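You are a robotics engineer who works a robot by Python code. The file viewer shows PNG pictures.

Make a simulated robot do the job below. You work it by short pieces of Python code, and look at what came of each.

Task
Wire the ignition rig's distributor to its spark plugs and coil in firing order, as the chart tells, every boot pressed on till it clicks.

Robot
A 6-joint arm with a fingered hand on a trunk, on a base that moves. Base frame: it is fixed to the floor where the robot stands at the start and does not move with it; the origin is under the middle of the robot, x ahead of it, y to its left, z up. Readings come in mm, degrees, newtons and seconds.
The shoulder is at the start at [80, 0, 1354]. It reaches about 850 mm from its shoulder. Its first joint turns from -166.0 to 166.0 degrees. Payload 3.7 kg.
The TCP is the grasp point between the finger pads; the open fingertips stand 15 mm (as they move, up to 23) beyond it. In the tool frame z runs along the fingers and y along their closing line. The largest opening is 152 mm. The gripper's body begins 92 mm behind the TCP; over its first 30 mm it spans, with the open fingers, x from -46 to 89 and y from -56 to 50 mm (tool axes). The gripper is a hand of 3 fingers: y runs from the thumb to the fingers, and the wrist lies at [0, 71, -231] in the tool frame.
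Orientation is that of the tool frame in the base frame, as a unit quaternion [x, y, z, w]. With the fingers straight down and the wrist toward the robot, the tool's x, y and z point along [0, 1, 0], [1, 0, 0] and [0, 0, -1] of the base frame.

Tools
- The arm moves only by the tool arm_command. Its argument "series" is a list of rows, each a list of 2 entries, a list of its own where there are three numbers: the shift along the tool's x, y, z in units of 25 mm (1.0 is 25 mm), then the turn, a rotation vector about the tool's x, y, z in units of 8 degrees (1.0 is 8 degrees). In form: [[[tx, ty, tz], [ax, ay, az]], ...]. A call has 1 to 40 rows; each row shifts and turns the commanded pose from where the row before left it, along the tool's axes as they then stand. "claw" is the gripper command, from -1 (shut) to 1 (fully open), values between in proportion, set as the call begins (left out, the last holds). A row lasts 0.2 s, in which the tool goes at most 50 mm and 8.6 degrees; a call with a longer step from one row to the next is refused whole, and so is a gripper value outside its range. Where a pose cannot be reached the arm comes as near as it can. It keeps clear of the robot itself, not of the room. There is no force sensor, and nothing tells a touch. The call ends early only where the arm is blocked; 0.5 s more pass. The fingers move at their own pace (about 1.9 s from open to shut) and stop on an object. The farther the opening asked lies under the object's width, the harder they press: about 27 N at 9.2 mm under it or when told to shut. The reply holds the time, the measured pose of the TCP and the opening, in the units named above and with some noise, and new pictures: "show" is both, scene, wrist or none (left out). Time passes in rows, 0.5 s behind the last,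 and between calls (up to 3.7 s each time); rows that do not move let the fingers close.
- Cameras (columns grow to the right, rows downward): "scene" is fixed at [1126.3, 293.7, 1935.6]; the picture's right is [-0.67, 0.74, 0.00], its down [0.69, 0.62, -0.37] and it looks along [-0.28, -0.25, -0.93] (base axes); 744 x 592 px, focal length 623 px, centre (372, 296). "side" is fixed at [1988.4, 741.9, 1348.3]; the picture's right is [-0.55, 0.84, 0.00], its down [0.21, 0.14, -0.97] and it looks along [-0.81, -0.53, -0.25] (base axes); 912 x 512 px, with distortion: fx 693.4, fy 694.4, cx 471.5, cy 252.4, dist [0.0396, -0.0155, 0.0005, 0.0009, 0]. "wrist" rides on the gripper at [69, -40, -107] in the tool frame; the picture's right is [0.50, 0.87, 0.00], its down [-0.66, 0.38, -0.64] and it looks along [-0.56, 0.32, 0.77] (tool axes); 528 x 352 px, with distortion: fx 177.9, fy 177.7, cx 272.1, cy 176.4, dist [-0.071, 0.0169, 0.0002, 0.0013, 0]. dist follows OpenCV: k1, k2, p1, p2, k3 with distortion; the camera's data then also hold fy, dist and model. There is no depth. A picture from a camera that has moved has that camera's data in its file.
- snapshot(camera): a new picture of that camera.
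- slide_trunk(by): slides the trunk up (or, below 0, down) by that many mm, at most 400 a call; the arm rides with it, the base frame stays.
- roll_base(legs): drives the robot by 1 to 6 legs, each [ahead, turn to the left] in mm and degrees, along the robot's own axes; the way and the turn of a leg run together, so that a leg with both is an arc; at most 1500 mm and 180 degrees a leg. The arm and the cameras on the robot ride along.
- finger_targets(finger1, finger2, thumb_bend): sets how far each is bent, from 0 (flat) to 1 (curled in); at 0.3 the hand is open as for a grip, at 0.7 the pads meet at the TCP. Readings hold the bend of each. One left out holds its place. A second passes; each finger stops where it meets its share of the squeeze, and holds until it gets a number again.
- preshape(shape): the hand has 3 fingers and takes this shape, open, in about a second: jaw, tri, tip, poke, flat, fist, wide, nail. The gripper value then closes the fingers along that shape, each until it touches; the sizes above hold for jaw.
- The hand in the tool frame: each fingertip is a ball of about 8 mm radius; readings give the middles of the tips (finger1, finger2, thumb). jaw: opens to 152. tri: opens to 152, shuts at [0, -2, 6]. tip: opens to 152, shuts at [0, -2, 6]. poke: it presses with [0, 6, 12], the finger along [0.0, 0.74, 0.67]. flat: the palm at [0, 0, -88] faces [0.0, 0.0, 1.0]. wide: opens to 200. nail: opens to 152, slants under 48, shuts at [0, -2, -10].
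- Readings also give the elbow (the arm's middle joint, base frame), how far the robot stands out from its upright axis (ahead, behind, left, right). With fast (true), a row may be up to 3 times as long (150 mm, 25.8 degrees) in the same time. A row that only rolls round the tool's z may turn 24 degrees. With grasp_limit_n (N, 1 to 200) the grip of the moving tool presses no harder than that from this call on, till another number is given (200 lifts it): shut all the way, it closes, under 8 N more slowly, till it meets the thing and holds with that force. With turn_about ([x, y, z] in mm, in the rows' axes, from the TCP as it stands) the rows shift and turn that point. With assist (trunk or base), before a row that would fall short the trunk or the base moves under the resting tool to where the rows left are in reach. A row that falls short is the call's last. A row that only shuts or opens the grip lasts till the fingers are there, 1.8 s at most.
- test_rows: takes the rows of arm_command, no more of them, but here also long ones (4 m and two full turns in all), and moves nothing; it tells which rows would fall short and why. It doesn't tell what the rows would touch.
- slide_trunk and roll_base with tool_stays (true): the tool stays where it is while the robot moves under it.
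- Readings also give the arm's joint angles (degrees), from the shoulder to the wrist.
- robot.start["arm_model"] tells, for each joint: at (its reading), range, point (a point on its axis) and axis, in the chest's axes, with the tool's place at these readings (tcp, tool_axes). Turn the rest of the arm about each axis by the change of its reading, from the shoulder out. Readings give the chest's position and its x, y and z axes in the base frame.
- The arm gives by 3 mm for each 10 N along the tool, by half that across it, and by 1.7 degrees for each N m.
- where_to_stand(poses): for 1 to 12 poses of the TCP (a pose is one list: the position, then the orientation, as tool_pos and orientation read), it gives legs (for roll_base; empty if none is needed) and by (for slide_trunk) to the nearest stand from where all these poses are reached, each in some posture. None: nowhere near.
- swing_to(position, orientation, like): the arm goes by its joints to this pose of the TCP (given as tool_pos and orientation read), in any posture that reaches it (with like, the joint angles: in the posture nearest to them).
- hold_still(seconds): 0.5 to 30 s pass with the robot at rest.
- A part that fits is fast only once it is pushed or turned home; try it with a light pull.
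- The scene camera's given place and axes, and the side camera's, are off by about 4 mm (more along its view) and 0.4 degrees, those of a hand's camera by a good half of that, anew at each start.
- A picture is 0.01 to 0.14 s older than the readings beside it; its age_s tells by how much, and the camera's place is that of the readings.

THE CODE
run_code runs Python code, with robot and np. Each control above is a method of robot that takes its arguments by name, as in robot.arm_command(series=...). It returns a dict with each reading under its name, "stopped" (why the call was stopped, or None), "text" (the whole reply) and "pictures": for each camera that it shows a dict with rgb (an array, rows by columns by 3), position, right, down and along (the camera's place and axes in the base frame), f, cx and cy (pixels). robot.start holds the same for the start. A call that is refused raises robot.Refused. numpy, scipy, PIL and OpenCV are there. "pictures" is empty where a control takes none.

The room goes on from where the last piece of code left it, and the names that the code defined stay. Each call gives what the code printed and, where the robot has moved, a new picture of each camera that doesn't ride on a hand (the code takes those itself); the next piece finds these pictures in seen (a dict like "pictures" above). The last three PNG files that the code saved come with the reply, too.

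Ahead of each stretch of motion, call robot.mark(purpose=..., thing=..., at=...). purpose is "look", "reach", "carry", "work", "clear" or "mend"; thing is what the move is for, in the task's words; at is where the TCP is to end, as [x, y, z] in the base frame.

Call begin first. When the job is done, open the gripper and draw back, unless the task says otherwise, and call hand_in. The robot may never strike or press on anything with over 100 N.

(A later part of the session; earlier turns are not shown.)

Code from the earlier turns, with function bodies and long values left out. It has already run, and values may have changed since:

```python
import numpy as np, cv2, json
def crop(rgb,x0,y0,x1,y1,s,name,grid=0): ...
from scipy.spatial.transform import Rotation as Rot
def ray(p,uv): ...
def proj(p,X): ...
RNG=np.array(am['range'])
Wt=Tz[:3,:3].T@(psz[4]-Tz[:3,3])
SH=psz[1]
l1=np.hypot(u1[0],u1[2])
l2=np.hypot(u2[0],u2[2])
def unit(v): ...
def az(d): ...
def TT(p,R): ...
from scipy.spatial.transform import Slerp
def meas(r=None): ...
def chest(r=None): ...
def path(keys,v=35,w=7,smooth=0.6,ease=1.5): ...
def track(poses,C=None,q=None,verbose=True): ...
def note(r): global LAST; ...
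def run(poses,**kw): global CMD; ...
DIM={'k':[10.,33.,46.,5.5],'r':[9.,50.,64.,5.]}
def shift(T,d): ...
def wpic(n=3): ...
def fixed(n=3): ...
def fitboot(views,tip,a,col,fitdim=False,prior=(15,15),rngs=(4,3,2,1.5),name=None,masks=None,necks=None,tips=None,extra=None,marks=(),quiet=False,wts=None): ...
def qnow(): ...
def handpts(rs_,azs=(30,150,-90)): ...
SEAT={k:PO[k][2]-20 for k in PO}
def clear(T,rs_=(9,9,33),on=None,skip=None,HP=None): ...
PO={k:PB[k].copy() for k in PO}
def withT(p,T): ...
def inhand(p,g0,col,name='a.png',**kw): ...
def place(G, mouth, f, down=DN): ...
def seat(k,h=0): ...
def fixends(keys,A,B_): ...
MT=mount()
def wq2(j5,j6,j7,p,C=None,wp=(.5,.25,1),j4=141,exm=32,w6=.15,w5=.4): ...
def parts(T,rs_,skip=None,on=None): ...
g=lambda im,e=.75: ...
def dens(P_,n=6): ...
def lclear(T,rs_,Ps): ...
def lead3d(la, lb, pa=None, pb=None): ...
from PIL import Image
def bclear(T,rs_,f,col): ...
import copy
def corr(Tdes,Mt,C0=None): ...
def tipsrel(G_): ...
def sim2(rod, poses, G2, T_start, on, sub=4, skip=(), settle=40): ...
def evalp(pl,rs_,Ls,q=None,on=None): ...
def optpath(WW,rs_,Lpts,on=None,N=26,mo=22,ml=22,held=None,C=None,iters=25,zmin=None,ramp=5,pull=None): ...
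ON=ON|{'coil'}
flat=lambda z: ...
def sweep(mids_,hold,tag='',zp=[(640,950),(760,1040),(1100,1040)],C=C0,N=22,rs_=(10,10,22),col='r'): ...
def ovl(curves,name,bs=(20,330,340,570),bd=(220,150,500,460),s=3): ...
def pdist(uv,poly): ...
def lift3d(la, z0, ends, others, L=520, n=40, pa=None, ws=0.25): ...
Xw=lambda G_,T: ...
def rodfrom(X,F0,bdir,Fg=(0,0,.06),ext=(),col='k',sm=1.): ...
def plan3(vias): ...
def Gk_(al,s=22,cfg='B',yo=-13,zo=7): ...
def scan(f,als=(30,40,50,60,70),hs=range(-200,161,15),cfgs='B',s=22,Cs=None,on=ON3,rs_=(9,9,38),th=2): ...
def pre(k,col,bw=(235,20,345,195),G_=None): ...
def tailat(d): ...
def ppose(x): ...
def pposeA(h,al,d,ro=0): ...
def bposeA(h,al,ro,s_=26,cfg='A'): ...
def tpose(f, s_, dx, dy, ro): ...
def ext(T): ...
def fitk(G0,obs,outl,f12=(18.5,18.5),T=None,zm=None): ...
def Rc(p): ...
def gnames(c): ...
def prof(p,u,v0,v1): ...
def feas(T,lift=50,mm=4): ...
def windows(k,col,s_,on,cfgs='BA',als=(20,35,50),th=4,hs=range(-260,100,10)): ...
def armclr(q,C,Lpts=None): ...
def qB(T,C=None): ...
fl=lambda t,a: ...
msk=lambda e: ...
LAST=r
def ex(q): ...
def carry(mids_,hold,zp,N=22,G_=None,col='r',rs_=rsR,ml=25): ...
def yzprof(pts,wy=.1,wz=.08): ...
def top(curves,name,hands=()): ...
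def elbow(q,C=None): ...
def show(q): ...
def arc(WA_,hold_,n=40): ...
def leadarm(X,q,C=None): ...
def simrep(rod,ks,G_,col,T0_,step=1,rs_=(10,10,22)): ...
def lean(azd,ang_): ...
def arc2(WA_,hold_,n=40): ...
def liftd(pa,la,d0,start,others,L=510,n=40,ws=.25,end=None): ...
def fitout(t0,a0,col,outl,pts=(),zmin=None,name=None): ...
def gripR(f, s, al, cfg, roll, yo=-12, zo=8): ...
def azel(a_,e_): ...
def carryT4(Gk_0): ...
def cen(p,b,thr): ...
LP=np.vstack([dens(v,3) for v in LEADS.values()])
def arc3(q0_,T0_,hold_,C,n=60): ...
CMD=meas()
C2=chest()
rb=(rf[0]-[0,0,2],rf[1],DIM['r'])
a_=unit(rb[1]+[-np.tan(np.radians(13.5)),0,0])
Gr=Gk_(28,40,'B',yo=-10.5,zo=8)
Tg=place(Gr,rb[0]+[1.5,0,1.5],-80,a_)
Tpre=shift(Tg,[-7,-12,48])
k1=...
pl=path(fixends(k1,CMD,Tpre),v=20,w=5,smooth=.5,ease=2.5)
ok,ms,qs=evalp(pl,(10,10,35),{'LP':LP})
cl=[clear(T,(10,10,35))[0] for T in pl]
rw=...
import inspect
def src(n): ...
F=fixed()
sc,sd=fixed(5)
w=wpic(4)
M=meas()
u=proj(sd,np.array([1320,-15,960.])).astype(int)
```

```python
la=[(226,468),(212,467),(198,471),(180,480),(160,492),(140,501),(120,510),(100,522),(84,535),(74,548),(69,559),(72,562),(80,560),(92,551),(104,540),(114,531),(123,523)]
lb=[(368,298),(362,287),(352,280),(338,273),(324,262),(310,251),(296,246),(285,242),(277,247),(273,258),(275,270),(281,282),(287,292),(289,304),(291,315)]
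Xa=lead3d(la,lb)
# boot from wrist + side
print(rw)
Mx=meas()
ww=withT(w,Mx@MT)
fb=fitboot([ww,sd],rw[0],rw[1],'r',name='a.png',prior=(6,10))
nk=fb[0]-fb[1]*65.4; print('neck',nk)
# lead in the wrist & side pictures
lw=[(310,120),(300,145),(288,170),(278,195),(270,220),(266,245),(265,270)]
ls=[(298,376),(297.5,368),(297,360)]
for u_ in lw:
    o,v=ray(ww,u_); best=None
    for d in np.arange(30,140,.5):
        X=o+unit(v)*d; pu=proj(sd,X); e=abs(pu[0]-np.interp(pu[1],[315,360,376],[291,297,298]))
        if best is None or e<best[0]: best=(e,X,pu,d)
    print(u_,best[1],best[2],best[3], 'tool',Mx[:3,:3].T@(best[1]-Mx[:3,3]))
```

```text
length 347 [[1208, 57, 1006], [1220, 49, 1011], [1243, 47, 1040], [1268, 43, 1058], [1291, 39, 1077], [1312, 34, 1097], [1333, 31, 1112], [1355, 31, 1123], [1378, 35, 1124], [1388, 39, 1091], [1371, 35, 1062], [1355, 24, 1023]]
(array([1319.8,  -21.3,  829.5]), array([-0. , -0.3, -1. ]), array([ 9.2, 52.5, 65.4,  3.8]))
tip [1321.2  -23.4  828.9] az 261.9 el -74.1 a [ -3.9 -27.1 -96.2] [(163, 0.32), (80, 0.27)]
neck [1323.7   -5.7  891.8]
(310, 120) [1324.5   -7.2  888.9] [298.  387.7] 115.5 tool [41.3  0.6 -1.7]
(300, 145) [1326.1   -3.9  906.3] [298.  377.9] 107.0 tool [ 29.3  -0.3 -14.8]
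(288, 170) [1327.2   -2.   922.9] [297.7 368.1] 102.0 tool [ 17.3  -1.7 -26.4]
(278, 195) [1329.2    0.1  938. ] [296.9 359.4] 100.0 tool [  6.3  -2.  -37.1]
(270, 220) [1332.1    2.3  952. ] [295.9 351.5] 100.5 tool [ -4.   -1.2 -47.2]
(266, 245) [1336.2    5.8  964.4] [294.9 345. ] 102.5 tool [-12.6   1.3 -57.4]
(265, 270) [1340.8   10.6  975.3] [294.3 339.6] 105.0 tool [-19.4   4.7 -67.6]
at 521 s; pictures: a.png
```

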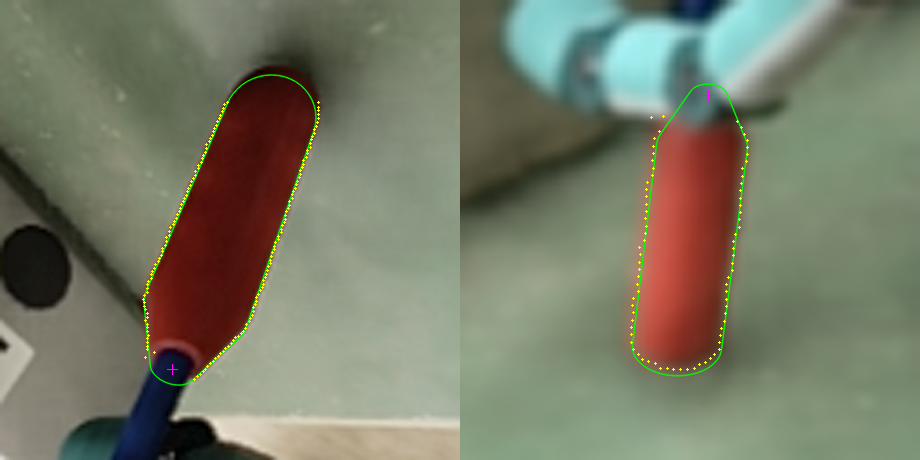

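```python
import time as _t
n0=np.array([*PO['T1'][:2],SEAT['T1']+46.1])
Xl=np.array([n0,n0+[1,0,14],[1208,57,995],[1222,51,1014],[1243,47,1040],[1268,43,1058],[1291,39,1077],[1312,34,1097],[1333,31,1112],[1355,31,1123],[1378,35,1122],[1389,39,1105],[1387,39,1085],[1371,35,1058],[1355,24,1020],[1341,11,975],[1332,2,950],[1327,-2,922],[1323.7,-4.7,891.8]],float)
Xl=dens(Xl,4); print(np.linalg.norm(np.diff(Xl,axis=0),axis=1).sum())
F0=TT(n0,np.array([[0,0,1.],[1,0,0],[0,1,0]]).T)
def natural(rod,on=ON,N=150,sph=None):
    r=copy.deepcopy(rod)
    for i in range(N):
        if r.step(r.F,on,sph,it=4)<.03: break
    t,a=r.boot(); return r,t,a,i
def leanof(a): return np.degrees(np.arctan2(-a[0],-a[2])).round(1),np.degrees(np.arctan2(-a[1],-a[2])).round(1)
RODS={}
for fp in (0,.02,.05,.1):
    t0=_t.time()
    rod=rodfrom(Xl,F0,fb[1],Fg=(0,0.03,.15),ext=[([1350,20,1005],np.array([0,-1,-.3])*fp)],col='r')
    r,t,a,i=natural(rod); RODS[fp]=r
    print(fp,'start',rod.boot()[0],'end',t,leanof(a),i,r.geo()[1][::8].round().astype(int).tolist(),round(_t.time()-t0,1))
```

```text
511.2433492221067
moments [20. 18. 14. 10.  7.  7.  6.  4.  3.  2.  0.]
0 start [1321.9  -21.9  828.9] end [1309.2  -45.8  834.9] (np.float64(-89.6), np.float64(86.3)) 149 [[1195, 61, 966], [1139, 51, 991], [1089, 48, 951], [1069, 62, 890], [1044, 47, 840], [1093, 4, 840], [1155, -18, 835], [1220, -32, 835]] 2.1
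moments [21. 18. 14.  9.  6.  5.  4.  4.  3.  2.  0.]
0.02 start [1321.9  -21.9  828.9] end [1335.7   -5.8  834.6] (np.float64(-78.2), np.float64(82.1)) 149 [[1199, 65, 966], [1194, 118, 1000], [1188, 175, 968], [1167, 217, 922], [1166, 225, 864], [1210, 176, 858], [1253, 126, 852], [1289, 71, 846]] 1.6
moments [23. 20. 15.  9.  5.  1.  2.  3.  3.  2.  0.]
0.05 start [1321.9  -21.9  828.9] end [1336.1    0.1  834.8] (np.float64(-86.6), np.float64(86.4)) 149 [[1197, 65, 966], [1171, 113, 994], [1147, 159, 954], [1115, 183, 901], [1114, 183, 842], [1169, 147, 841], [1224, 109, 840], [1273, 64, 839]] 2.2
moments [28. 24. 17. 11.  7.  5.  2.  1.  3.  2.  0.]
0.1 start [1321.9  -21.9  828.9] end [1343.1    6.2  834.9] (np.float64(-87.4), np.float64(86.1)) 149 [[1196, 64, 966], [1153, 101, 990], [1119, 134, 946], [1086, 144, 889], [1090, 142, 830], [1151, 117, 834], [1212, 91, 837], [1270, 58, 838]] 2.1
at 521 s; pictures: none, as the robot has not moved
```

```python
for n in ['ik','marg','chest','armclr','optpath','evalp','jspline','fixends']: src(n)
print(RNG, chest(), SH)
```

```text
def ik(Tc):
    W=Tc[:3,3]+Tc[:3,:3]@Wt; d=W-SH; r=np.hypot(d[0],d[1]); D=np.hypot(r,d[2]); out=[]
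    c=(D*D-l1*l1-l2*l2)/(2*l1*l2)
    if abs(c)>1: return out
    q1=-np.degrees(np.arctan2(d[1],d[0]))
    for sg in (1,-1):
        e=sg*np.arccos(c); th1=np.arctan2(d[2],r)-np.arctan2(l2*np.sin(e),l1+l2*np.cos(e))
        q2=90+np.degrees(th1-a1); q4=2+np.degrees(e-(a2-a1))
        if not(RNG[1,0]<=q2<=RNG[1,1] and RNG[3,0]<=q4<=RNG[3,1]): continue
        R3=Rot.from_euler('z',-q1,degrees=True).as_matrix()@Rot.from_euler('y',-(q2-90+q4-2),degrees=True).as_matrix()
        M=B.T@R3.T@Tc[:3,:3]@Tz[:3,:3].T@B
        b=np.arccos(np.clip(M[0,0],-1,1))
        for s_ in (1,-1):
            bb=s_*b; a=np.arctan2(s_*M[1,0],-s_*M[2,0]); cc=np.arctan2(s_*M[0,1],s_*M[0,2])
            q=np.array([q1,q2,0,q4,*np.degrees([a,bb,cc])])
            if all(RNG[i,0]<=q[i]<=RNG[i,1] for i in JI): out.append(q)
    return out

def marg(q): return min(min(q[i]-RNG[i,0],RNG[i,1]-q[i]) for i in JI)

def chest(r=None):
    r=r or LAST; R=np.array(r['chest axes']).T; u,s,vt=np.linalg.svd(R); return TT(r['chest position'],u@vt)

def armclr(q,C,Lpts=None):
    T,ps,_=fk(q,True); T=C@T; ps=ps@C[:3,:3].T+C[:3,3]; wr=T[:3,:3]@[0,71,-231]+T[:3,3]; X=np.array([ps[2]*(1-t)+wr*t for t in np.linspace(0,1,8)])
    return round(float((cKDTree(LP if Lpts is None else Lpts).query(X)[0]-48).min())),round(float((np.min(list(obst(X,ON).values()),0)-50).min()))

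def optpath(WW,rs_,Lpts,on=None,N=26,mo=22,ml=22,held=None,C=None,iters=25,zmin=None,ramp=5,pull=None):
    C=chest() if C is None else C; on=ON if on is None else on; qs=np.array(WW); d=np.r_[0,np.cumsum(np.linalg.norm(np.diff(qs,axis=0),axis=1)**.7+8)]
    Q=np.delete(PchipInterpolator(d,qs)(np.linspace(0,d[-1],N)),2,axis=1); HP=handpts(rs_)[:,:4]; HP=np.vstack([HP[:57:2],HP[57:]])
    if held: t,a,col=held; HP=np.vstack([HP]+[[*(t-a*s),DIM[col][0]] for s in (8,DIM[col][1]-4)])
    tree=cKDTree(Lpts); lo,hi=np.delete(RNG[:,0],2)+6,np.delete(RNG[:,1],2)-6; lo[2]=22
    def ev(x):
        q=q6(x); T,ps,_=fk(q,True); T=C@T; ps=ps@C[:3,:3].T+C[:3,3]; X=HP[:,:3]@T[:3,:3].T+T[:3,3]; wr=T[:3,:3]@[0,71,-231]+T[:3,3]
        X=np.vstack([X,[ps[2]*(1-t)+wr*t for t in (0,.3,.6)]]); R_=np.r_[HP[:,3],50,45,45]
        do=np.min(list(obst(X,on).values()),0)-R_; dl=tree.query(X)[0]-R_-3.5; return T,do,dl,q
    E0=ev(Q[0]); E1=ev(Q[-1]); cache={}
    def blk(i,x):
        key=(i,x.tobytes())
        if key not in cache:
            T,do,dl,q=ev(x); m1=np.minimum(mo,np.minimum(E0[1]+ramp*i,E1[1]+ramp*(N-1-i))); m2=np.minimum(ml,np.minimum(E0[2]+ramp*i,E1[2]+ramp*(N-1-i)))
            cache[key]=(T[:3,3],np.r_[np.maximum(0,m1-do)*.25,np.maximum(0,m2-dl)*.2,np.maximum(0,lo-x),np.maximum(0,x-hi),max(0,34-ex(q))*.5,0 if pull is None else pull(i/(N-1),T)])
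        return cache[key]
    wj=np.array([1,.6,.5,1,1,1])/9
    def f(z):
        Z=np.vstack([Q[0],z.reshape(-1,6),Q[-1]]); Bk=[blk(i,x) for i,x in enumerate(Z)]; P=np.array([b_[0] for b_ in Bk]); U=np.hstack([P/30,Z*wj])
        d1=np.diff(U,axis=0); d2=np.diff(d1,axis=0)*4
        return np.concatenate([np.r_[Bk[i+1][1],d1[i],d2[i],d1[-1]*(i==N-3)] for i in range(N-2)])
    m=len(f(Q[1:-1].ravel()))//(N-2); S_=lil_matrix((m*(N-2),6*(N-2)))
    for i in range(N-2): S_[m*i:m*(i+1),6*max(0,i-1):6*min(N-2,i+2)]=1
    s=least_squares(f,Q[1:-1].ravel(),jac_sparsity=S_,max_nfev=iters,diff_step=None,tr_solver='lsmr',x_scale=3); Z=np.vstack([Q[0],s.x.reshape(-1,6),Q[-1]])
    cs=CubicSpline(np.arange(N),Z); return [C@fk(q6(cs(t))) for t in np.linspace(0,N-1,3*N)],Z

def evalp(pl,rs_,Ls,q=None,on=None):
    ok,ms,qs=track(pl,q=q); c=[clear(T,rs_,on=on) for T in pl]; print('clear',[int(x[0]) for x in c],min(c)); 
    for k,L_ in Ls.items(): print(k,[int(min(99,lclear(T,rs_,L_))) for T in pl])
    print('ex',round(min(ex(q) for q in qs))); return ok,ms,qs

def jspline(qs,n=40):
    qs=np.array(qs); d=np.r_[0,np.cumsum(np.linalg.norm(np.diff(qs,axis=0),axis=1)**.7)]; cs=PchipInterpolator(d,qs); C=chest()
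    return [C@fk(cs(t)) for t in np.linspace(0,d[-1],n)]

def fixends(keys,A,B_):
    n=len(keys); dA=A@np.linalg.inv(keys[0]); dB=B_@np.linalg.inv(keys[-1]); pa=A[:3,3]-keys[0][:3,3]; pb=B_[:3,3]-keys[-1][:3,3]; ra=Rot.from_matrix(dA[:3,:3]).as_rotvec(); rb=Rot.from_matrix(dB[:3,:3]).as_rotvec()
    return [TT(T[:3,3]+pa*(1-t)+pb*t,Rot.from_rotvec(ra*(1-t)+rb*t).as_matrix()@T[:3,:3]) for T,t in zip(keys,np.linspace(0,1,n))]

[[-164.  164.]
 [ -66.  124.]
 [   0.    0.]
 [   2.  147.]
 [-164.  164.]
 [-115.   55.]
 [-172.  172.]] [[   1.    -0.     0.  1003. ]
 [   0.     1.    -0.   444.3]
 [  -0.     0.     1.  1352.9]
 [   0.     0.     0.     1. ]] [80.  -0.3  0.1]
at 521 s; pictures: none, as the robot has not moved
```

```python
print(l1,l2,Wt)
def Rhe(h,e,ro=0):
    z=azel(h,e); y=az(h+90); x=np.cross(y,z); R=np.array([x,y,z]).T
    return R@Rot.from_euler('z',ro,degrees=True).as_matrix()
print(np.round(Rhe(-90,-37),2))
def qs_(p,h,e,C=None,ro=0):
    q=qB(TT(p,Rhe(h,e,ro)),C); return None if q is None else np.round(np.delete(q,2)).astype(int).tolist()
for nm,p in (('pick',[1322,-15,870]),('seat',[1321,-145,965]),('hover',[1321,-145,1022])):
    for e in (-60,-70,-80,-90):
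        print(nm,e,[(h,qs_(p,h,e)) for h in (-60,-90,-120)])
```

```text
343.09994161849914 264.01745122551847 [   0.1   70.7 -230.6]
[[ 0.   1.   0. ]
 [ 0.6  0.  -0.8]
 [-0.8  0.  -0.6]]
pick -60 [(-60, [53, 19, 85, -44, -82, -75]), (-90, [48, 30, 67, -49, -103, -46]), (-120, [48, 51, 26, -36, -109, -9])]
pick -70 [(-60, [54, 25, 78, -42, -89, -81]), (-90, [51, 36, 60, -44, -106, -52]), (-120, [52, 56, 18, -30, -106, -14])]
pick -80 [(-60, [54, 33, 67, -41, -94, -86]), (-90, [54, 43, 48, -38, -107, -56]), (-120, None)]
pick -90 [(-60, [55, 43, 50, -40, -95, -87]), (-90, None), (-120, None)]
seat -60 [(-60, [62, 42, 65, -40, -79, -83]), (-90, [57, 56, 35, -48, -93, -48]), (-120, None)]
seat -70 [(-60, [62, 51, 50, -40, -82, -86]), (-90, None), (-120, None)]
seat -80 [(-60, None), (-90, None), (-120, None)]
seat -90 [(-60, None), (-90, None), (-120, None)]
hover -60 [(-60, [62, 45, 72, -39, -86, -89]), (-90, [57, 56, 48, -50, -101, -57]), (-120, None)]
hover -70 [(-60, [62, 53, 58, -39, -90, -92]), (-90, None), (-120, None)]
hover -80 [(-60, [62, 66, 33, -40, -88, -90]), (-90, None), (-120, None)]
hover -90 [(-60, None), (-90, None), (-120, None)]
at 521 s; pictures: none, as the robot has not moved
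```

```python
np.set_printoptions(precision=2,suppress=True)
Mx=meas(); print(Mx[:3,:3])
Lt=(Xl-Mx[:3,3])@Mx[:3,:3]; HP=handpts((11.5,11.5,35)); D=np.linalg.norm(Lt[:,None]-HP[None,:,:3],axis=2)-HP[None,:,3]-3.5
for i in range(len(Lt)-1,len(Lt)-26,-2): print(Xl[i].round(),Lt[i].round(),D[i].min().round(1),HP[D[i].argmin()].round())
bm=np.array([1320.5,-22.3,829.2]); ba=unit([-.04,-.268,-.963])
def Gs(al,s,yo=-7.5,ay=0.):
    a=unit([np.cos(np.radians(al)),ay,np.sin(np.radians(al))]); return np.array([0,yo,6.])+a*s,a
for al in (60,65,70,75):
  for h in (-75,-90):
    T=place(Gs(al,42),bm,h,ba); print(al,h,T[:3,3],'lead',lclear(T,(17,17,35),Xl),clear(T,(17,17,35)),qB(T))
for al in (65,70,75,80):
  for h in (-65,-75,-85):
    print(al,h,[None if q is None else np.round(np.delete(q,2)).astype(int).tolist() for q in (qB(place(Gs(al,42),seat('p1',k),h)) for k in (50,-9))])
```

```text
[[-0.24  0.97  0.03]
 [ 0.58  0.17 -0.8 ]
 [-0.78 -0.17 -0.61]]
[1324.   -5.  892.] [41. -0. -5.] 9.0 [ 24.  14. -10.  10.   0.]
[1326.   -3.  912.] [ 26.  -1. -19.] 3.3 [ 26.  15. -15.  10.   0.]
[1327.   -2.  922.] [ 18.  -2. -26.] 8.0 [ 26.  15. -15.  10.   0.]
[1330.    1.  941.] [  4.  -1. -39.] 21.9 [ 29.  17. -20.  10.   0.]
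[1332.    2.  950.] [ -3.  -1. -46.] 26.1 [-31.  18. -25.  10.   1.]
[1338.    8.  967.] [-14.   3. -60.] 13.3 [-35.  20. -64.  11.   1.]
[1341.   11.  975.] [-19.   5. -68.] 6.6 [-34.  19. -72.  11.   1.]
[1350.   20. 1005.] [-39.  10. -92.] -3.5 [ -26.   15. -108.   21.    3.]
[1355.   24. 1020.] [ -50.   13. -105.] -0.5 [ -26.   15. -108.   21.    3.]
[1366.   31. 1045.] [ -68.   21. -126.] 21.1 [ -26.   15. -108.   21.    3.]
[1371.   35. 1058.] [ -77.   24. -136.] 34.2 [ -26.   15. -108.   21.    3.]
[1382.   38. 1076.] [ -92.   32. -149.] 51.6 [   0.   20. -160.   38.    3.]
[1387.   39. 1085.] [ -99.   36. -155.] 59.0 [   0.   20. -160.   38.    3.]
60 -75 [1328.75   -4.94  873.06] lead 11.2 (-0.1, 'can', 'th') [ 43.28  16.85   0.    79.14 -61.4  -88.02 -45.8 ]
60 -90 [1329.85   -6.77  873.52] lead 10.8 (-7.1, 'can', 'th') [ 41.7   23.78   0.    68.89 -59.41 -99.18 -31.68]
65 -75 [1328.89   -5.31  873.4 ] lead 10.2 (2.0, 'can', 'th') [ 44.23  19.37   0.    78.26 -58.72 -90.89 -50.94]
65 -90 [1329.86   -7.15  873.87] lead 7.0 (-5.4, 'can', 'th') [  43.11   25.72    0.     68.73  -56.51 -101.08  -36.63]
70 -75 [1329.03   -5.7   873.71] lead 3.7 (4.0, 'can', 'th') [ 45.22  22.17   0.    76.51 -56.34 -93.69 -55.47]
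70 -90 [1329.88   -7.56  874.2 ] lead -1.1 (-3.7, 'can', 'th') [  44.56   27.97    0.     67.66  -53.71 -102.97  -41.04]
75 -75 [1329.18   -6.12  873.99] lead -5.7 (6.0, 'can', 'th') [ 46.22  25.22   0.    73.86 -54.2  -96.33 -59.4 ]
75 -90 [1329.89   -8.    874.48] lead -10.5 (-2.0, 'can', 'th') [  46.04   30.52    0.     65.64  -51.   -104.74  -44.93]
65 -65 [[60, 50, 64, -42, -92, -86], [60, 47, 56, -42, -84, -79]]
65 -75 [[59, 54, 56, -45, -96, -75], [59, 52, 47, -45, -89, -68]]
65 -85 [[58, 59, 45, -47, -100, -63], [58, 59, 31, -46, -91, -54]]
70 -65 [[61, 55, 56, -42, -93, -87], [61, 53, 47, -42, -85, -80]]
70 -75 [[59, 59, 46, -44, -97, -76], [59, 58, 35, -44, -88, -67]]
70 -85 [[59, 66, 31, -44, -98, -62], None]
75 -65 [[61, 60, 45, -41, -93, -87], [61, 60, 33, -41, -83, -78]]
75 -75 [[60, 67, 31, -42, -94, -74], None]
75 -85 [None, None]
80 -65 [[61, 70, 25, -41, -88, -83], None]
80 -75 [None, None]
80 -85 [None, None]
at 521 s; pictures: none, as the robot has not moved
```

```python
GS=Gs(68,43); HG=-73
Tg=place(GS,bm,HG,ba); T1_=shift(Tg,-ba*26)
fbn=(bm,ba,np.array(DIM['r']))
Tm=TT((Mx[:3,3]*.6+T1_[:3,3]*.4)+[7,0,3],Slerp([0,1],Rot.from_matrix([Mx[:3,:3],T1_[:3,:3]]))(.4).as_matrix())
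pl=path([Mx,Tm,T1_,Tg],v=10,w=4,smooth=.4)
rs_=(17,17,30)
for T in pl:
    Lt=(Xl-T[:3,3])@T[:3,:3]; HP=handpts(rs_); D=np.linalg.norm(Lt[:,None]-HP[None,:,:3],axis=2)-HP[None,:,3]-3.5
    print(T[:3,3].round(),bclear(T,rs_,fbn,'r'),[D[:,HP[:,4]==i].min().round() for i in range(4)],clear(T,rs_),lclear(T,rs_,LP))
track(pl)
rod0=rodfrom(Xl,F0,ba,Fg=(0,0.03,.15),ext=[([1350,20,1005],np.array([-.3,-1,-.3])*.04)],col='r')
keys=[Tg,shift(Tg,[3,-2,25]),place(GS,[1330,-50,930],-73,lean(90,8)),place(GS,[1324,-112,974],-72),place(GS,seat('p1',50),-72)]
plc=path(keys,v=22,w=5); track(plc,q=qB(Tg))
pls=plc+path([keys[-1],place(GS,seat('p1',0),-72)],v=15)
rodS,out=sim2(rod0,pls,GS,Tg,ON)
for o in out[::3]+out[-2:]: print(o[::7].round().astype(int).tolist())
```

```text
[1335.  -30.  919.] [9.5, 43.8, 36.9] [np.float64(5.0), np.float64(-2.0), np.float64(28.0), np.float64(-3.0)] (32.1, 'T2', 'th') 38.6
[1337.  -23.  916.] [10.2, 38.8, 29.5] [np.float64(6.0), np.float64(1.0), np.float64(22.0), np.float64(-0.0)] (31.7, 'T2', 'th') 39.0
[1338.  -16.  912.] [8.2, 32.0, 21.8] [np.float64(7.0), np.float64(2.0), np.float64(17.0), np.float64(2.0)] (29.4, 'T2', 'th') 37.5
[1335.   -9.  907.] [4.9, 23.5, 15.8] [np.float64(5.0), np.float64(1.0), np.float64(14.0), np.float64(4.0)] (24.9, 'T2', 'th') 33.7
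[1332.   -2.  902.] [6.2, 15.4, 11.8] [np.float64(6.0), np.float64(3.0), np.float64(12.0), np.float64(6.0)] (20.6, 'T2', 'th') 30.5
[1330.    0.  894.] [6.0, 9.7, 9.8] [np.float64(10.0), np.float64(4.0), np.float64(12.0), np.float64(8.0)] (15.9, 'can', 'th') 30.8
[1329.   -2.  885.] [3.9, 6.9, 6.1] [np.float64(15.0), np.float64(6.0), np.float64(14.0), np.float64(7.0)] (10.9, 'can', 'th') 33.9
[1329.   -4.  877.] [3.9, 3.9, 5.4] [np.float64(21.0), np.float64(7.0), np.float64(17.0), np.float64(8.0)] (6.6, 'can', 'th') 36.9
[1329.   -5.  875.] [3.9, 3.9, 5.4] [np.float64(23.0), np.float64(8.0), np.float64(19.0), np.float64(8.0)] (5.2, 'can', 'th') 38.1
rows 9 maxstep 4.1 minmarg 20.5 end [ 44.99  20.26   0.    78.66 -57.33 -91.31 -55.77]
moments [22. 19. 15. 10.  6.  3.  3.  3.  3.  2.  0.]
rows 12 maxstep 7.3 minmarg 12.0 end [ 59.58  55.34   0.    53.59 -43.91 -95.66 -79.12]
touch 11121111444445544 end moment 20.5
[[1201, 61, 967], [1226, 62, 1019], [1271, 74, 1053], [1320, 92, 1079], [1372, 113, 1088], [1385, 101, 1044], [1360, 65, 1005], [1341, 29, 964], [1327, 1, 916], [1321, -22, 832]]
[[1201, 61, 967], [1219, 52, 1022], [1249, 47, 1071], [1279, 43, 1120], [1320, 46, 1160], [1351, 46, 1125], [1341, 26, 1071], [1334, 3, 1018], [1328, -14, 963], [1325, -31, 877]]
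[[1200, 60, 967], [1209, 48, 1023], [1220, 33, 1079], [1222, 16, 1134], [1233, 6, 1188], [1279, 6, 1178], [1299, -10, 1126], [1316, -31, 1075], [1327, -45, 1019], [1329, -54, 933]]
[[1200, 60, 967], [1204, 43, 1023], [1204, 20, 1076], [1190, -11, 1123], [1179, -35, 1174], [1223, -47, 1185], [1262, -69, 1147], [1295, -93, 1106], [1320, -102, 1055], [1326, -101, 968]]
[[1199, 60, 967], [1198, 46, 1024], [1191, 20, 1075], [1172, -22, 1110], [1155, -59, 1150], [1195, -79, 1168], [1239, -105, 1140], [1279, -134, 1110], [1313, -147, 1066], [1322, -146, 980]]
[[1199, 60, 967], [1197, 48, 1024], [1189, 19, 1074], [1171, -27, 1104], [1156, -70, 1138], [1199, -90, 1149], [1241, -109, 1114], [1279, -134, 1078], [1313, -147, 1033], [1322, -146, 947]]
[[1199, 60, 967], [1197, 48, 1024], [1189, 19, 1073], [1173, -29, 1101], [1160, -75, 1131], [1203, -96, 1138], [1243, -113, 1100], [1281, -136, 1062], [1313, -147, 1015], [1322, -146, 929]]
[[1199, 60, 967], [1197, 48, 1024], [1189, 19, 1073], [1173, -29, 1101], [1160, -75, 1131], [1203, -96, 1138], [1243, -113, 1100], [1281, -136, 1062], [1313, -147, 1015], [1322, -146, 929]]
[[1199, 60, 967], [1197, 47, 1024], [1192, 20, 1075], [1184, -23, 1113], [1186, -63, 1153], [1232, -76, 1151], [1264, -95, 1107], [1293, -123, 1065], [1316, -144, 1016], [1322, -146, 930]]
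at 521 s; pictures: none, as the robot has not moved
```

```python
T1_=shift(place(Gs(71,43),bm,HG,ba),-ba*27+[0,1,0])
robot.mark(purpose='mend',thing='red boot of the plug 1 lead (grip it anew from above)',at=Tg[:3,3].round().tolist())
r=robot.finger_targets(finger1=.65,finger2=.65,thumb_bend=.58); note(r); print(r['fingertips'])
Tm=TT((CMD[:3,3]*.6+T1_[:3,3]*.4)+[7,0,3],Slerp([0,1],Rot.from_matrix([CMD[:3,:3],T1_[:3,:3]]))(.45).as_matrix())
pl=path([CMD,Tm,T1_],v=10,w=4,smooth=.4); track(pl)
r=run(pl)
sc,sd=fixed(4); w=wpic(4)
crop(g(w['rgb'],.7),130,20,430,300,4,'a.png',20)
u=proj(sd,np.array([1320,-15,960.])).astype(int)
crop(g(sd['rgb'],.7),u[0]-100,u[1]-130,u[0]+130,u[1]+100,4,'b.png',20)
u=proj(sc,np.array([1320,-15,900.])).astype(int)
crop(g(sc['rgb'],.7),u[0]-110,u[1]-100,u[0]+110,u[1]+96,4,'c.png',20)
```

```text
t 521.9 pos [1333.5, -34.6, 919.2] dev [-0.06 -3.25 -1.7 ] ang [-0.13  0.1  -0.05] q [42.5, 21.3, 0.0, 76.6, -69.0, -90.7, -42.1] stopped None
[[14.4, 9.1, 6.5], [-16.5, 8.6, 6.1], [-0.2, -33.5, 6.1]]
rows 7 maxstep 3.9 minmarg 17.9 end [ 44.65  21.51   0.    83.86 -56.62 -97.09 -62.85]
t 523.7 pos [1330.1, 1.3, 900.7] dev [ 0.06 -1.64  0.03] ang [-0.21 -0.05  0.01] q [44.9, 21.4, 0.0, 83.8, -56.6, -96.7, -62.8] stopped None
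at 524 s; pictures: scene, side, a.png, b.png, c.png
```

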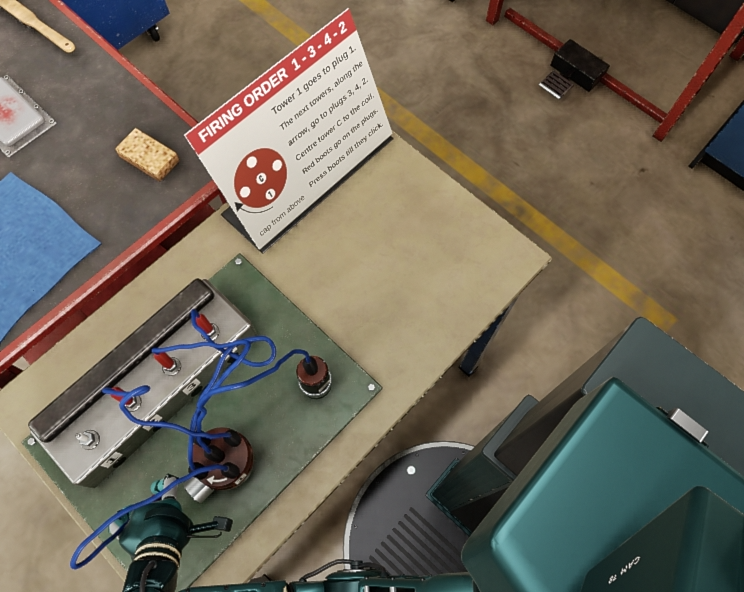

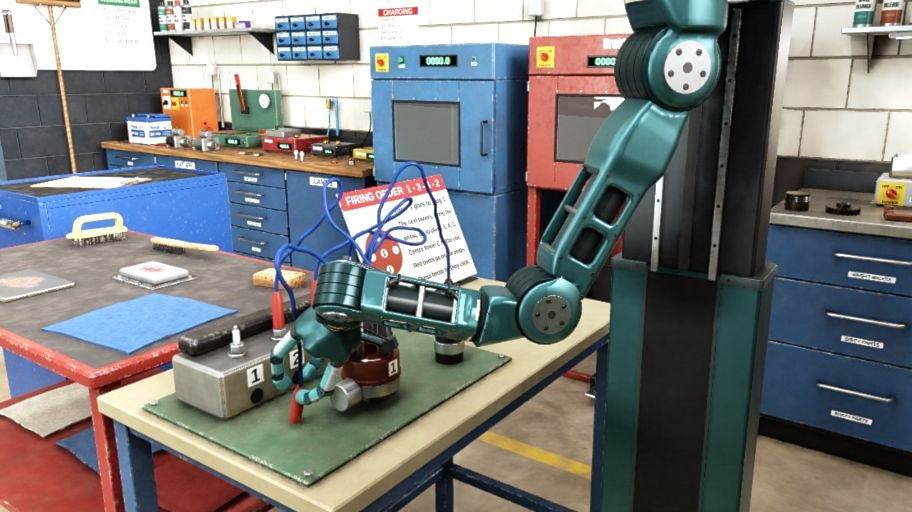

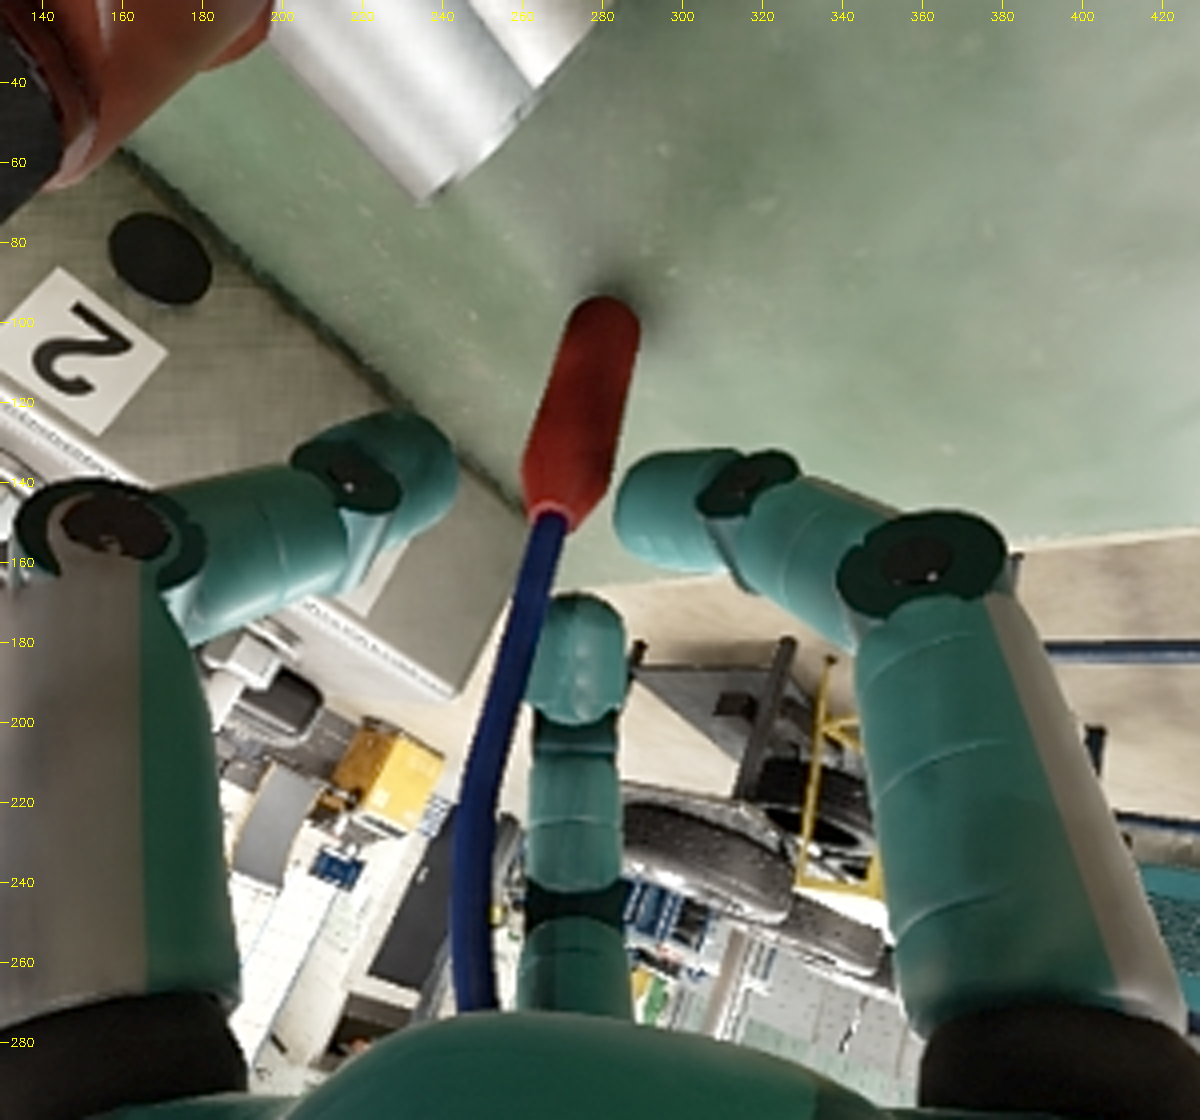

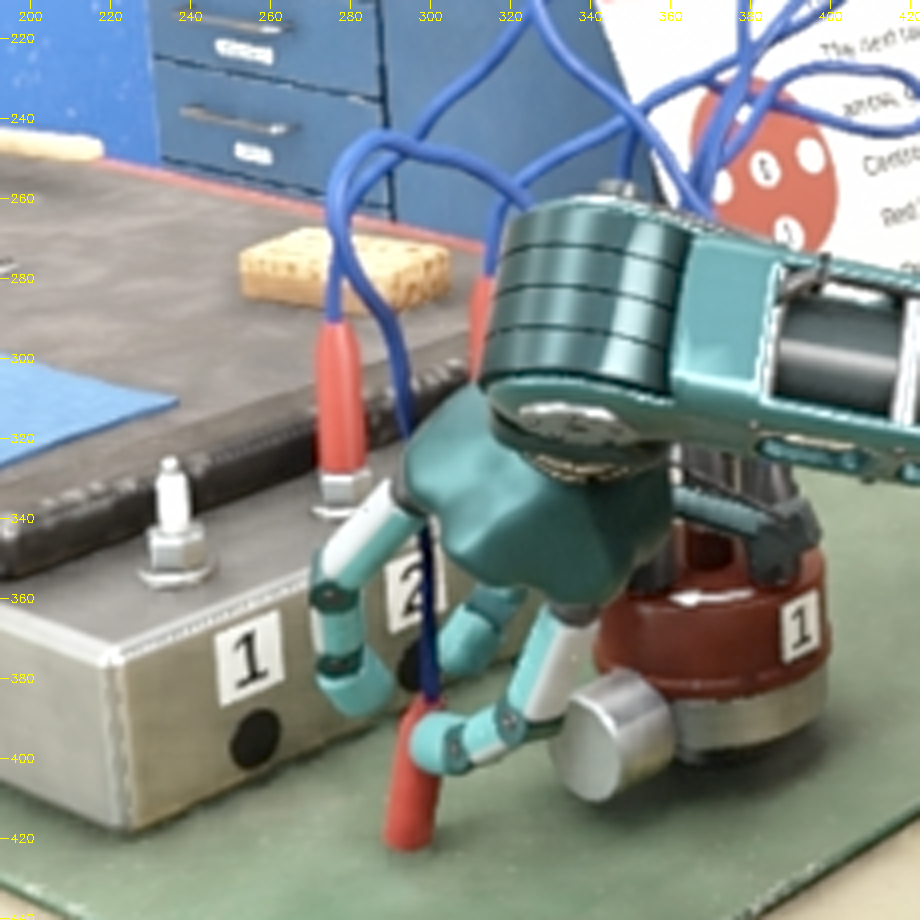

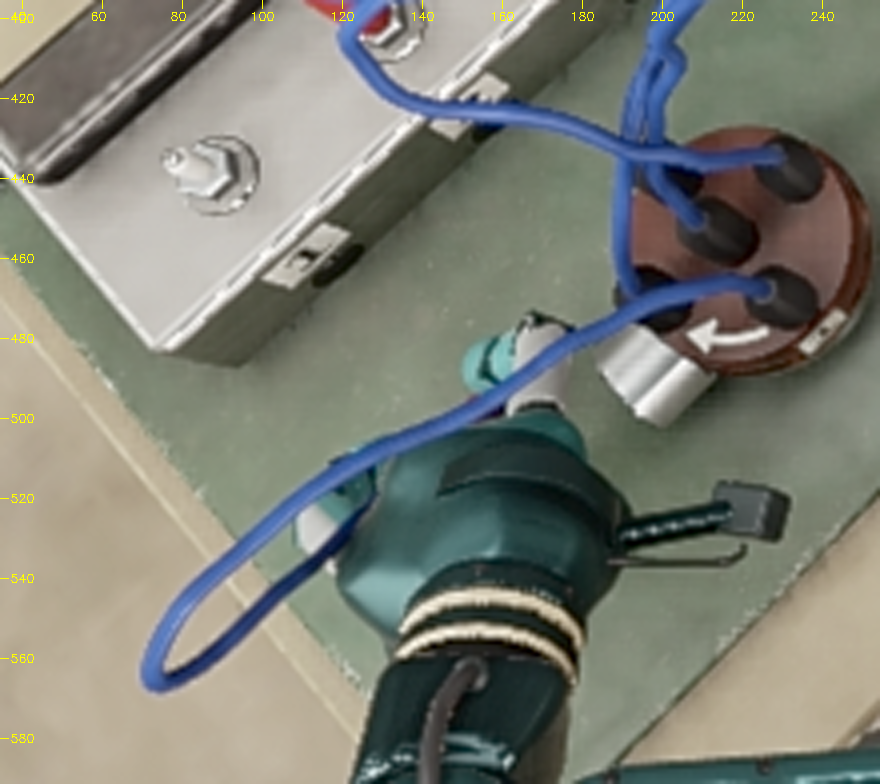

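```python
Mx=meas(); ww=withT(w,Mx@MT)
f2_=fitboot([ww,sd],bm,lean(85,18),'r',name='a.png',prior=(3,10),necks={0:np.array([267.5,149.5])},extra=lambda t,a:(t[2]-826-9.15*np.sqrt(1-a[2]**2))/.7)
t_,a_=Mx[:3,:3].T@(f2_[0]-Mx[:3,3]),Mx[:3,:3].T@f2_[1]
print('in tool',t_,a_,'tilt',np.degrees(np.arcsin(a_[2])),'at z=6',t_-a_*(t_[2]-6)/a_[2],'neck',t_-a_*65.4, f2_[0]-f2_[1]*65.4)
f3_=fitboot([ww],bm,lean(85,18),'r',name='b.png',prior=(3,10),necks={0:np.array([267.5,149.5])},extra=lambda t,a:(t[2]-826-9.15*np.sqrt(1-a[2]**2))/.7)
t_,a_=Mx[:3,:3].T@(f3_[0]-Mx[:3,3]),Mx[:3,:3].T@f3_[1]
print('in tool',t_,a_,'tilt',np.degrees(np.arcsin(a_[2])),'at z=6',t_-a_*(t_[2]-6)/a_[2],'neck',t_-a_*65.4)
print(LAST['fingertips'],[proj(withT(w,MT),np.array(x)) for x in LAST['fingertips']])
print([proj(sd,Mx[:3,:3]@np.array(x)+Mx[:3,3]) for x in LAST['fingertips']])
```

```text
tip [1321.92  -22.82  829.83] az 267.0 el -73.9 a [ -1.45 -27.74 -96.06] [(95, 0.2), (77, 0.25)]
in tool [22.41 -6.22 71.62] [0.31 0.02 0.95] tilt 71.7264274314451 at z=6 [ 0.8  -7.71  6.  ] neck [ 1.95 -7.63  9.52] [1322.87   -4.67  892.66]
tip [1320.36  -20.56  829.19] az 262.0 el -75.5 a [ -3.5  -24.84 -96.8 ] [(96, 0.19)]
in tool [25.   -6.97 70.8 ] [0.35 0.01 0.94] tilt 69.76300104655715 at z=6 [ 1.13 -7.75  6.  ] neck [ 2.39 -7.71  9.44]
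[[14.4, 9.1, 6.5], [-16.5, 8.6, 6.1], [-0.2, -33.5, 6.1]] [array([295.01, 151.2 ]), array([273.35, 178.51]), array([233.98, 141.04])]
[array([301.85, 394.84]), array([285.09, 382.54]), array([308.  , 374.17])]
at 524 s; pictures: a.png, b.png
```

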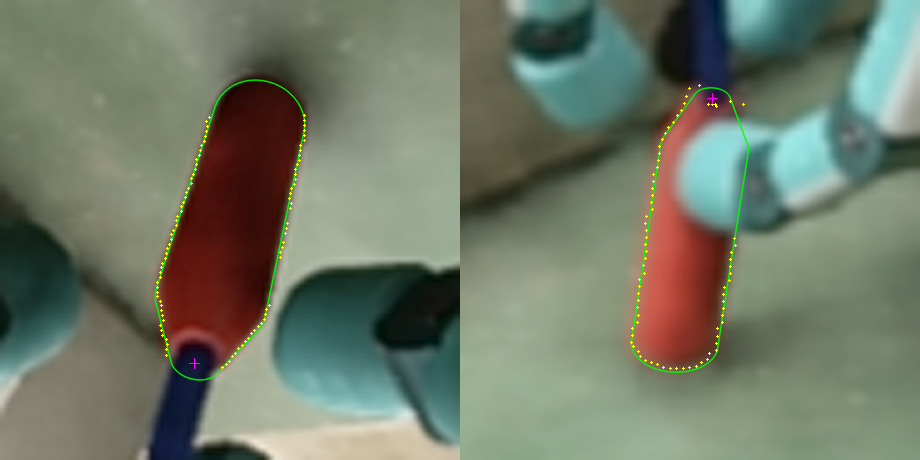

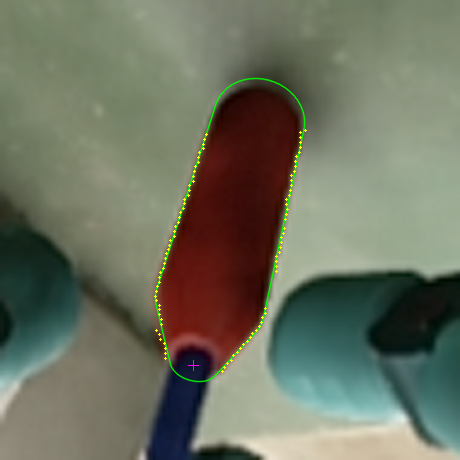

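```python
bm2=(f2_[0]+f3_[0])/2; ba2=unit(f2_[1]+f3_[1])
Tg=place(Gs(68.5,42),bm2,HG,ba2); Tc=corr(Tg,Mx); print(Tg[:3,3],clear(Tg,(17,17,33)))
r=run(path([CMD,Tc],v=9,w=3,smooth=0,ease=1.))
sc,sd=fixed(4); w=wpic(4); Mx=meas(); ww=withT(w,Mx@MT)
crop(g(w['rgb'],.7),200,70,350,230,7,'b.png',10)
f2_=fitboot([ww,sd],bm2,ba2,'r',name='a.png',prior=(2,8),extra=lambda t,a:(t[2]-826-9.15*np.sqrt(1-a[2]**2))/.7)
t_,a_=Mx[:3,:3].T@(f2_[0]-Mx[:3,3]),Mx[:3,:3].T@f2_[1]
print('in tool',t_,a_,'tilt',np.degrees(np.arcsin(a_[2])),'at z=6',t_-a_*(t_[2]-6)/a_[2],'neck',t_-a_*65.4)
G_=inhand(w,(t_,a_),'r',name='c.png',prior=(2,6)); print('at z=6',G_[0]-G_[1]*(G_[0][2]-6)/G_[1][2])
```

```text
[1328.78   -4.97  874.09] (4.4, 'can', 'th')
t 525.2 pos [1328.1, -5.4, 874.8] dev [-0.62 -2.07  0.74] ang [ 0.05  0.16 -0.21] q [45.5, 20.5, 0.0, 78.9, -56.2, -91.7, -56.5] stopped None
tip [1321.42  -22.99  830.51] az 259.1 el -72.8 a [ -5.61 -29.1  -95.51] [(107, 0.18), (72, 0.19)]
in tool [14.   -6.73 45.54] [ 0.34 -0.04  0.94] tilt 69.79757102214425 at z=6 [-0.47 -5.21  6.  ] neck [ -8.46  -4.37 -15.84]
mouth in tool [14.36 -6.88 44.83] axis [33.88 -3.35 94.03] tilt 70.1 tips s [36.56 47.39 40.45] dist [19.69 21.12 28.  ] h [-11.61  17.12  -2.03]
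at z=6 [ 0.37 -5.5   6.  ]
at 525 s; pictures: scene, side, b.png, a.png, c.png
```

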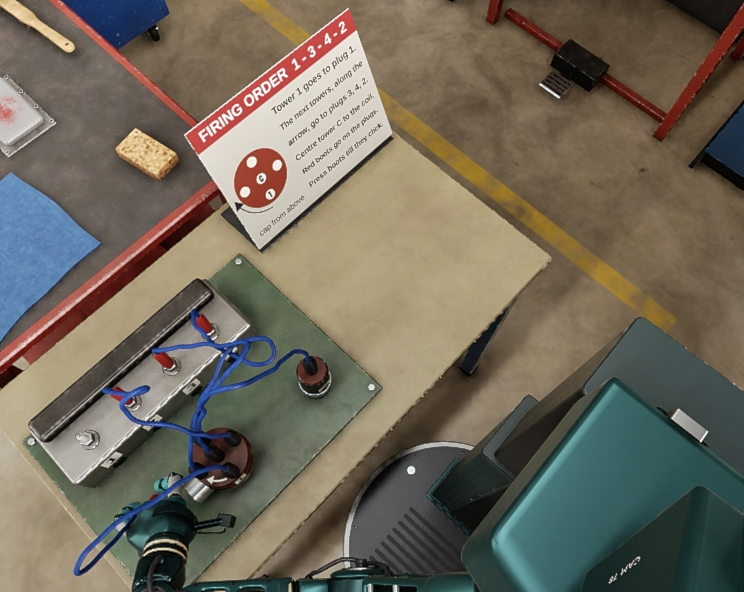

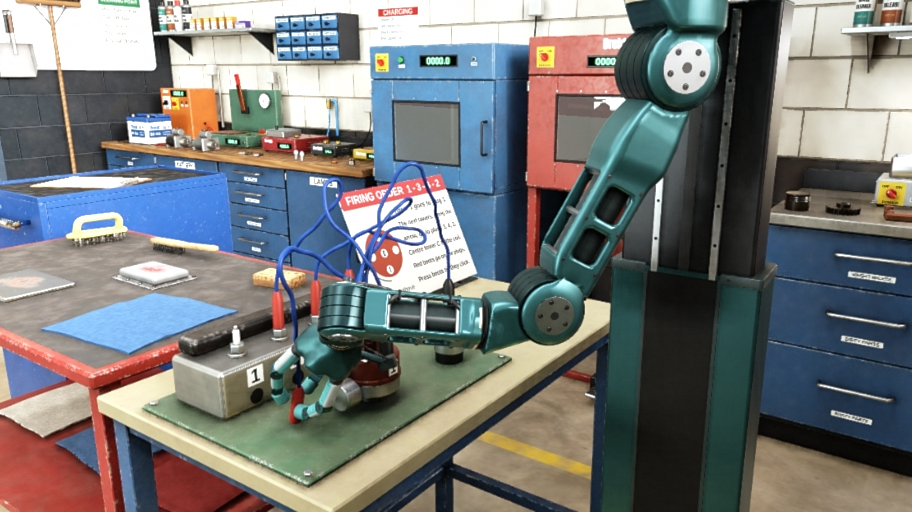

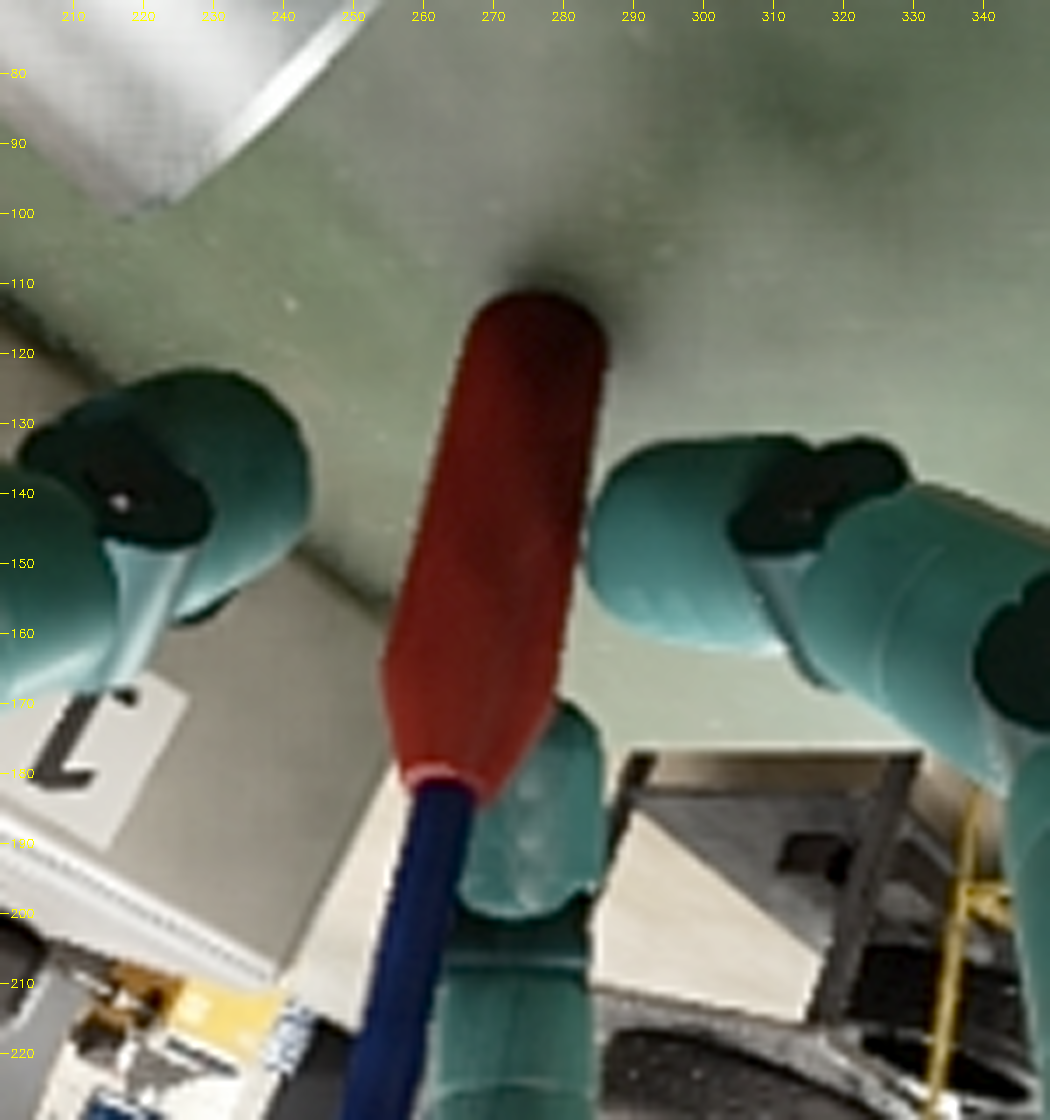

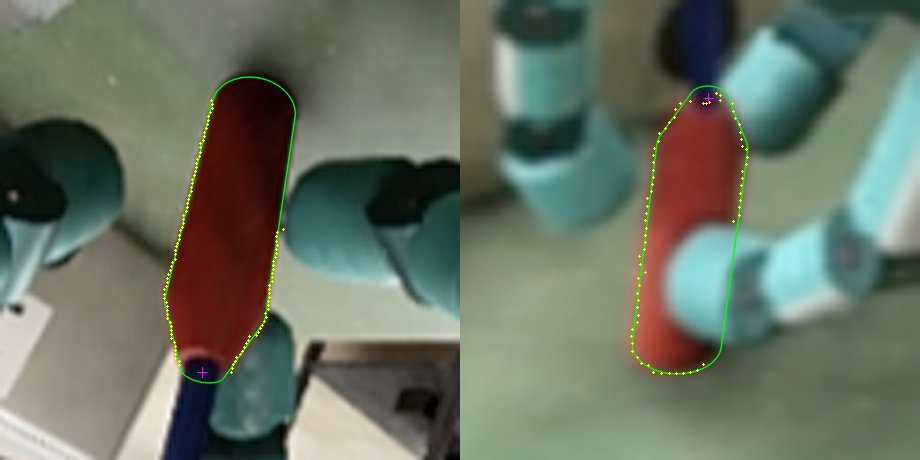

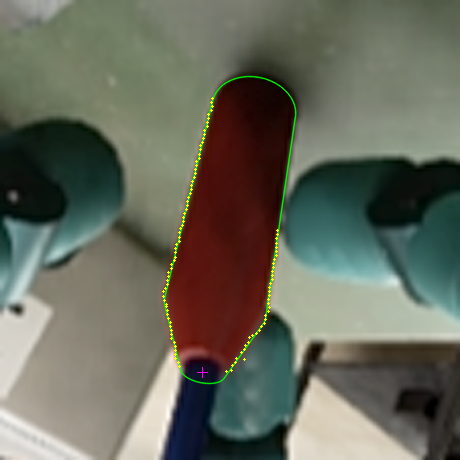

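```python
r=robot.finger_targets(finger1=.70,finger2=.70,thumb_bend=.75); note(r); print(r['fingertips'])
w=wpic(4)
crop(g(w['rgb'],.7),200,70,350,230,7,'b.png',10)
G=inhand(w,(G_[0]+[0,-2.5,0],G_[1]),'r',name='c.png',prior=(3,8)); print('at z=6',G[0]-G[1]*(G[0][2]-6)/G[1][2]); tipsrel(G); print(r['text'])
```

```text
t 526.4 pos [1328.2, -6.0, 874.3] dev [-0.52 -2.67  0.24] ang [ 0.05  0.29 -0.35] q [45.5, 20.5, 0.0, 78.9, -56.3, -91.8, -56.5] stopped None
[[9.7, 4.9, 6.8], [-9.9, 6.2, 6.9], [-0.7, -20.2, 9.7]]
mouth in tool [15.47 -6.69 44.33] axis [35.57  1.93 93.44] tilt 69.1 tips s [36.89 43.75 38.37] dist [14.65 17.23 13.07] h [-8.57  9.69  3.44]
at z=6 [ 0.88 -7.48  6.  ]
G [15.47 -6.69 44.33] [35.57  1.93 93.44] s [36.89 43.75 38.37] h [-8.57  9.69  3.44] lat [ 11.89  14.25 -12.61]
time_s: 526.4
tool_pos: [1328.2, -6.0, 874.3]
orientation: [0.555, 0.773, -0.222, 0.212]
gripper_width: 11.7
shape: fingers
bend: [0.69, 0.68, 0.68]
fingertips: [[9.7, 4.9, 6.8], [-9.9, 6.2, 6.9], [-0.7, -20.2, 9.7]]
joint angles: [45.5, 20.5, 0.0, 78.9, -56.3, -91.8, -56.5]
elbow: [1190.4, 335.6, 1045.9]
trunk travel left (down, up): [-714.0, 126.0]
robot x, y, heading: [1003.0, 443.4, 0.1]
stands out: [433.0, 268.0, 304.0, 476.0]
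chest position: [1002.6, 444.5, 1352.9]
chest axes: [[1.0, 0.004, 0.0003], [-0.004, 1.0, 0.0], [-0.0003, 0.0, 1.0]]
at 526 s; pictures: scene, side, b.png, c.png
```

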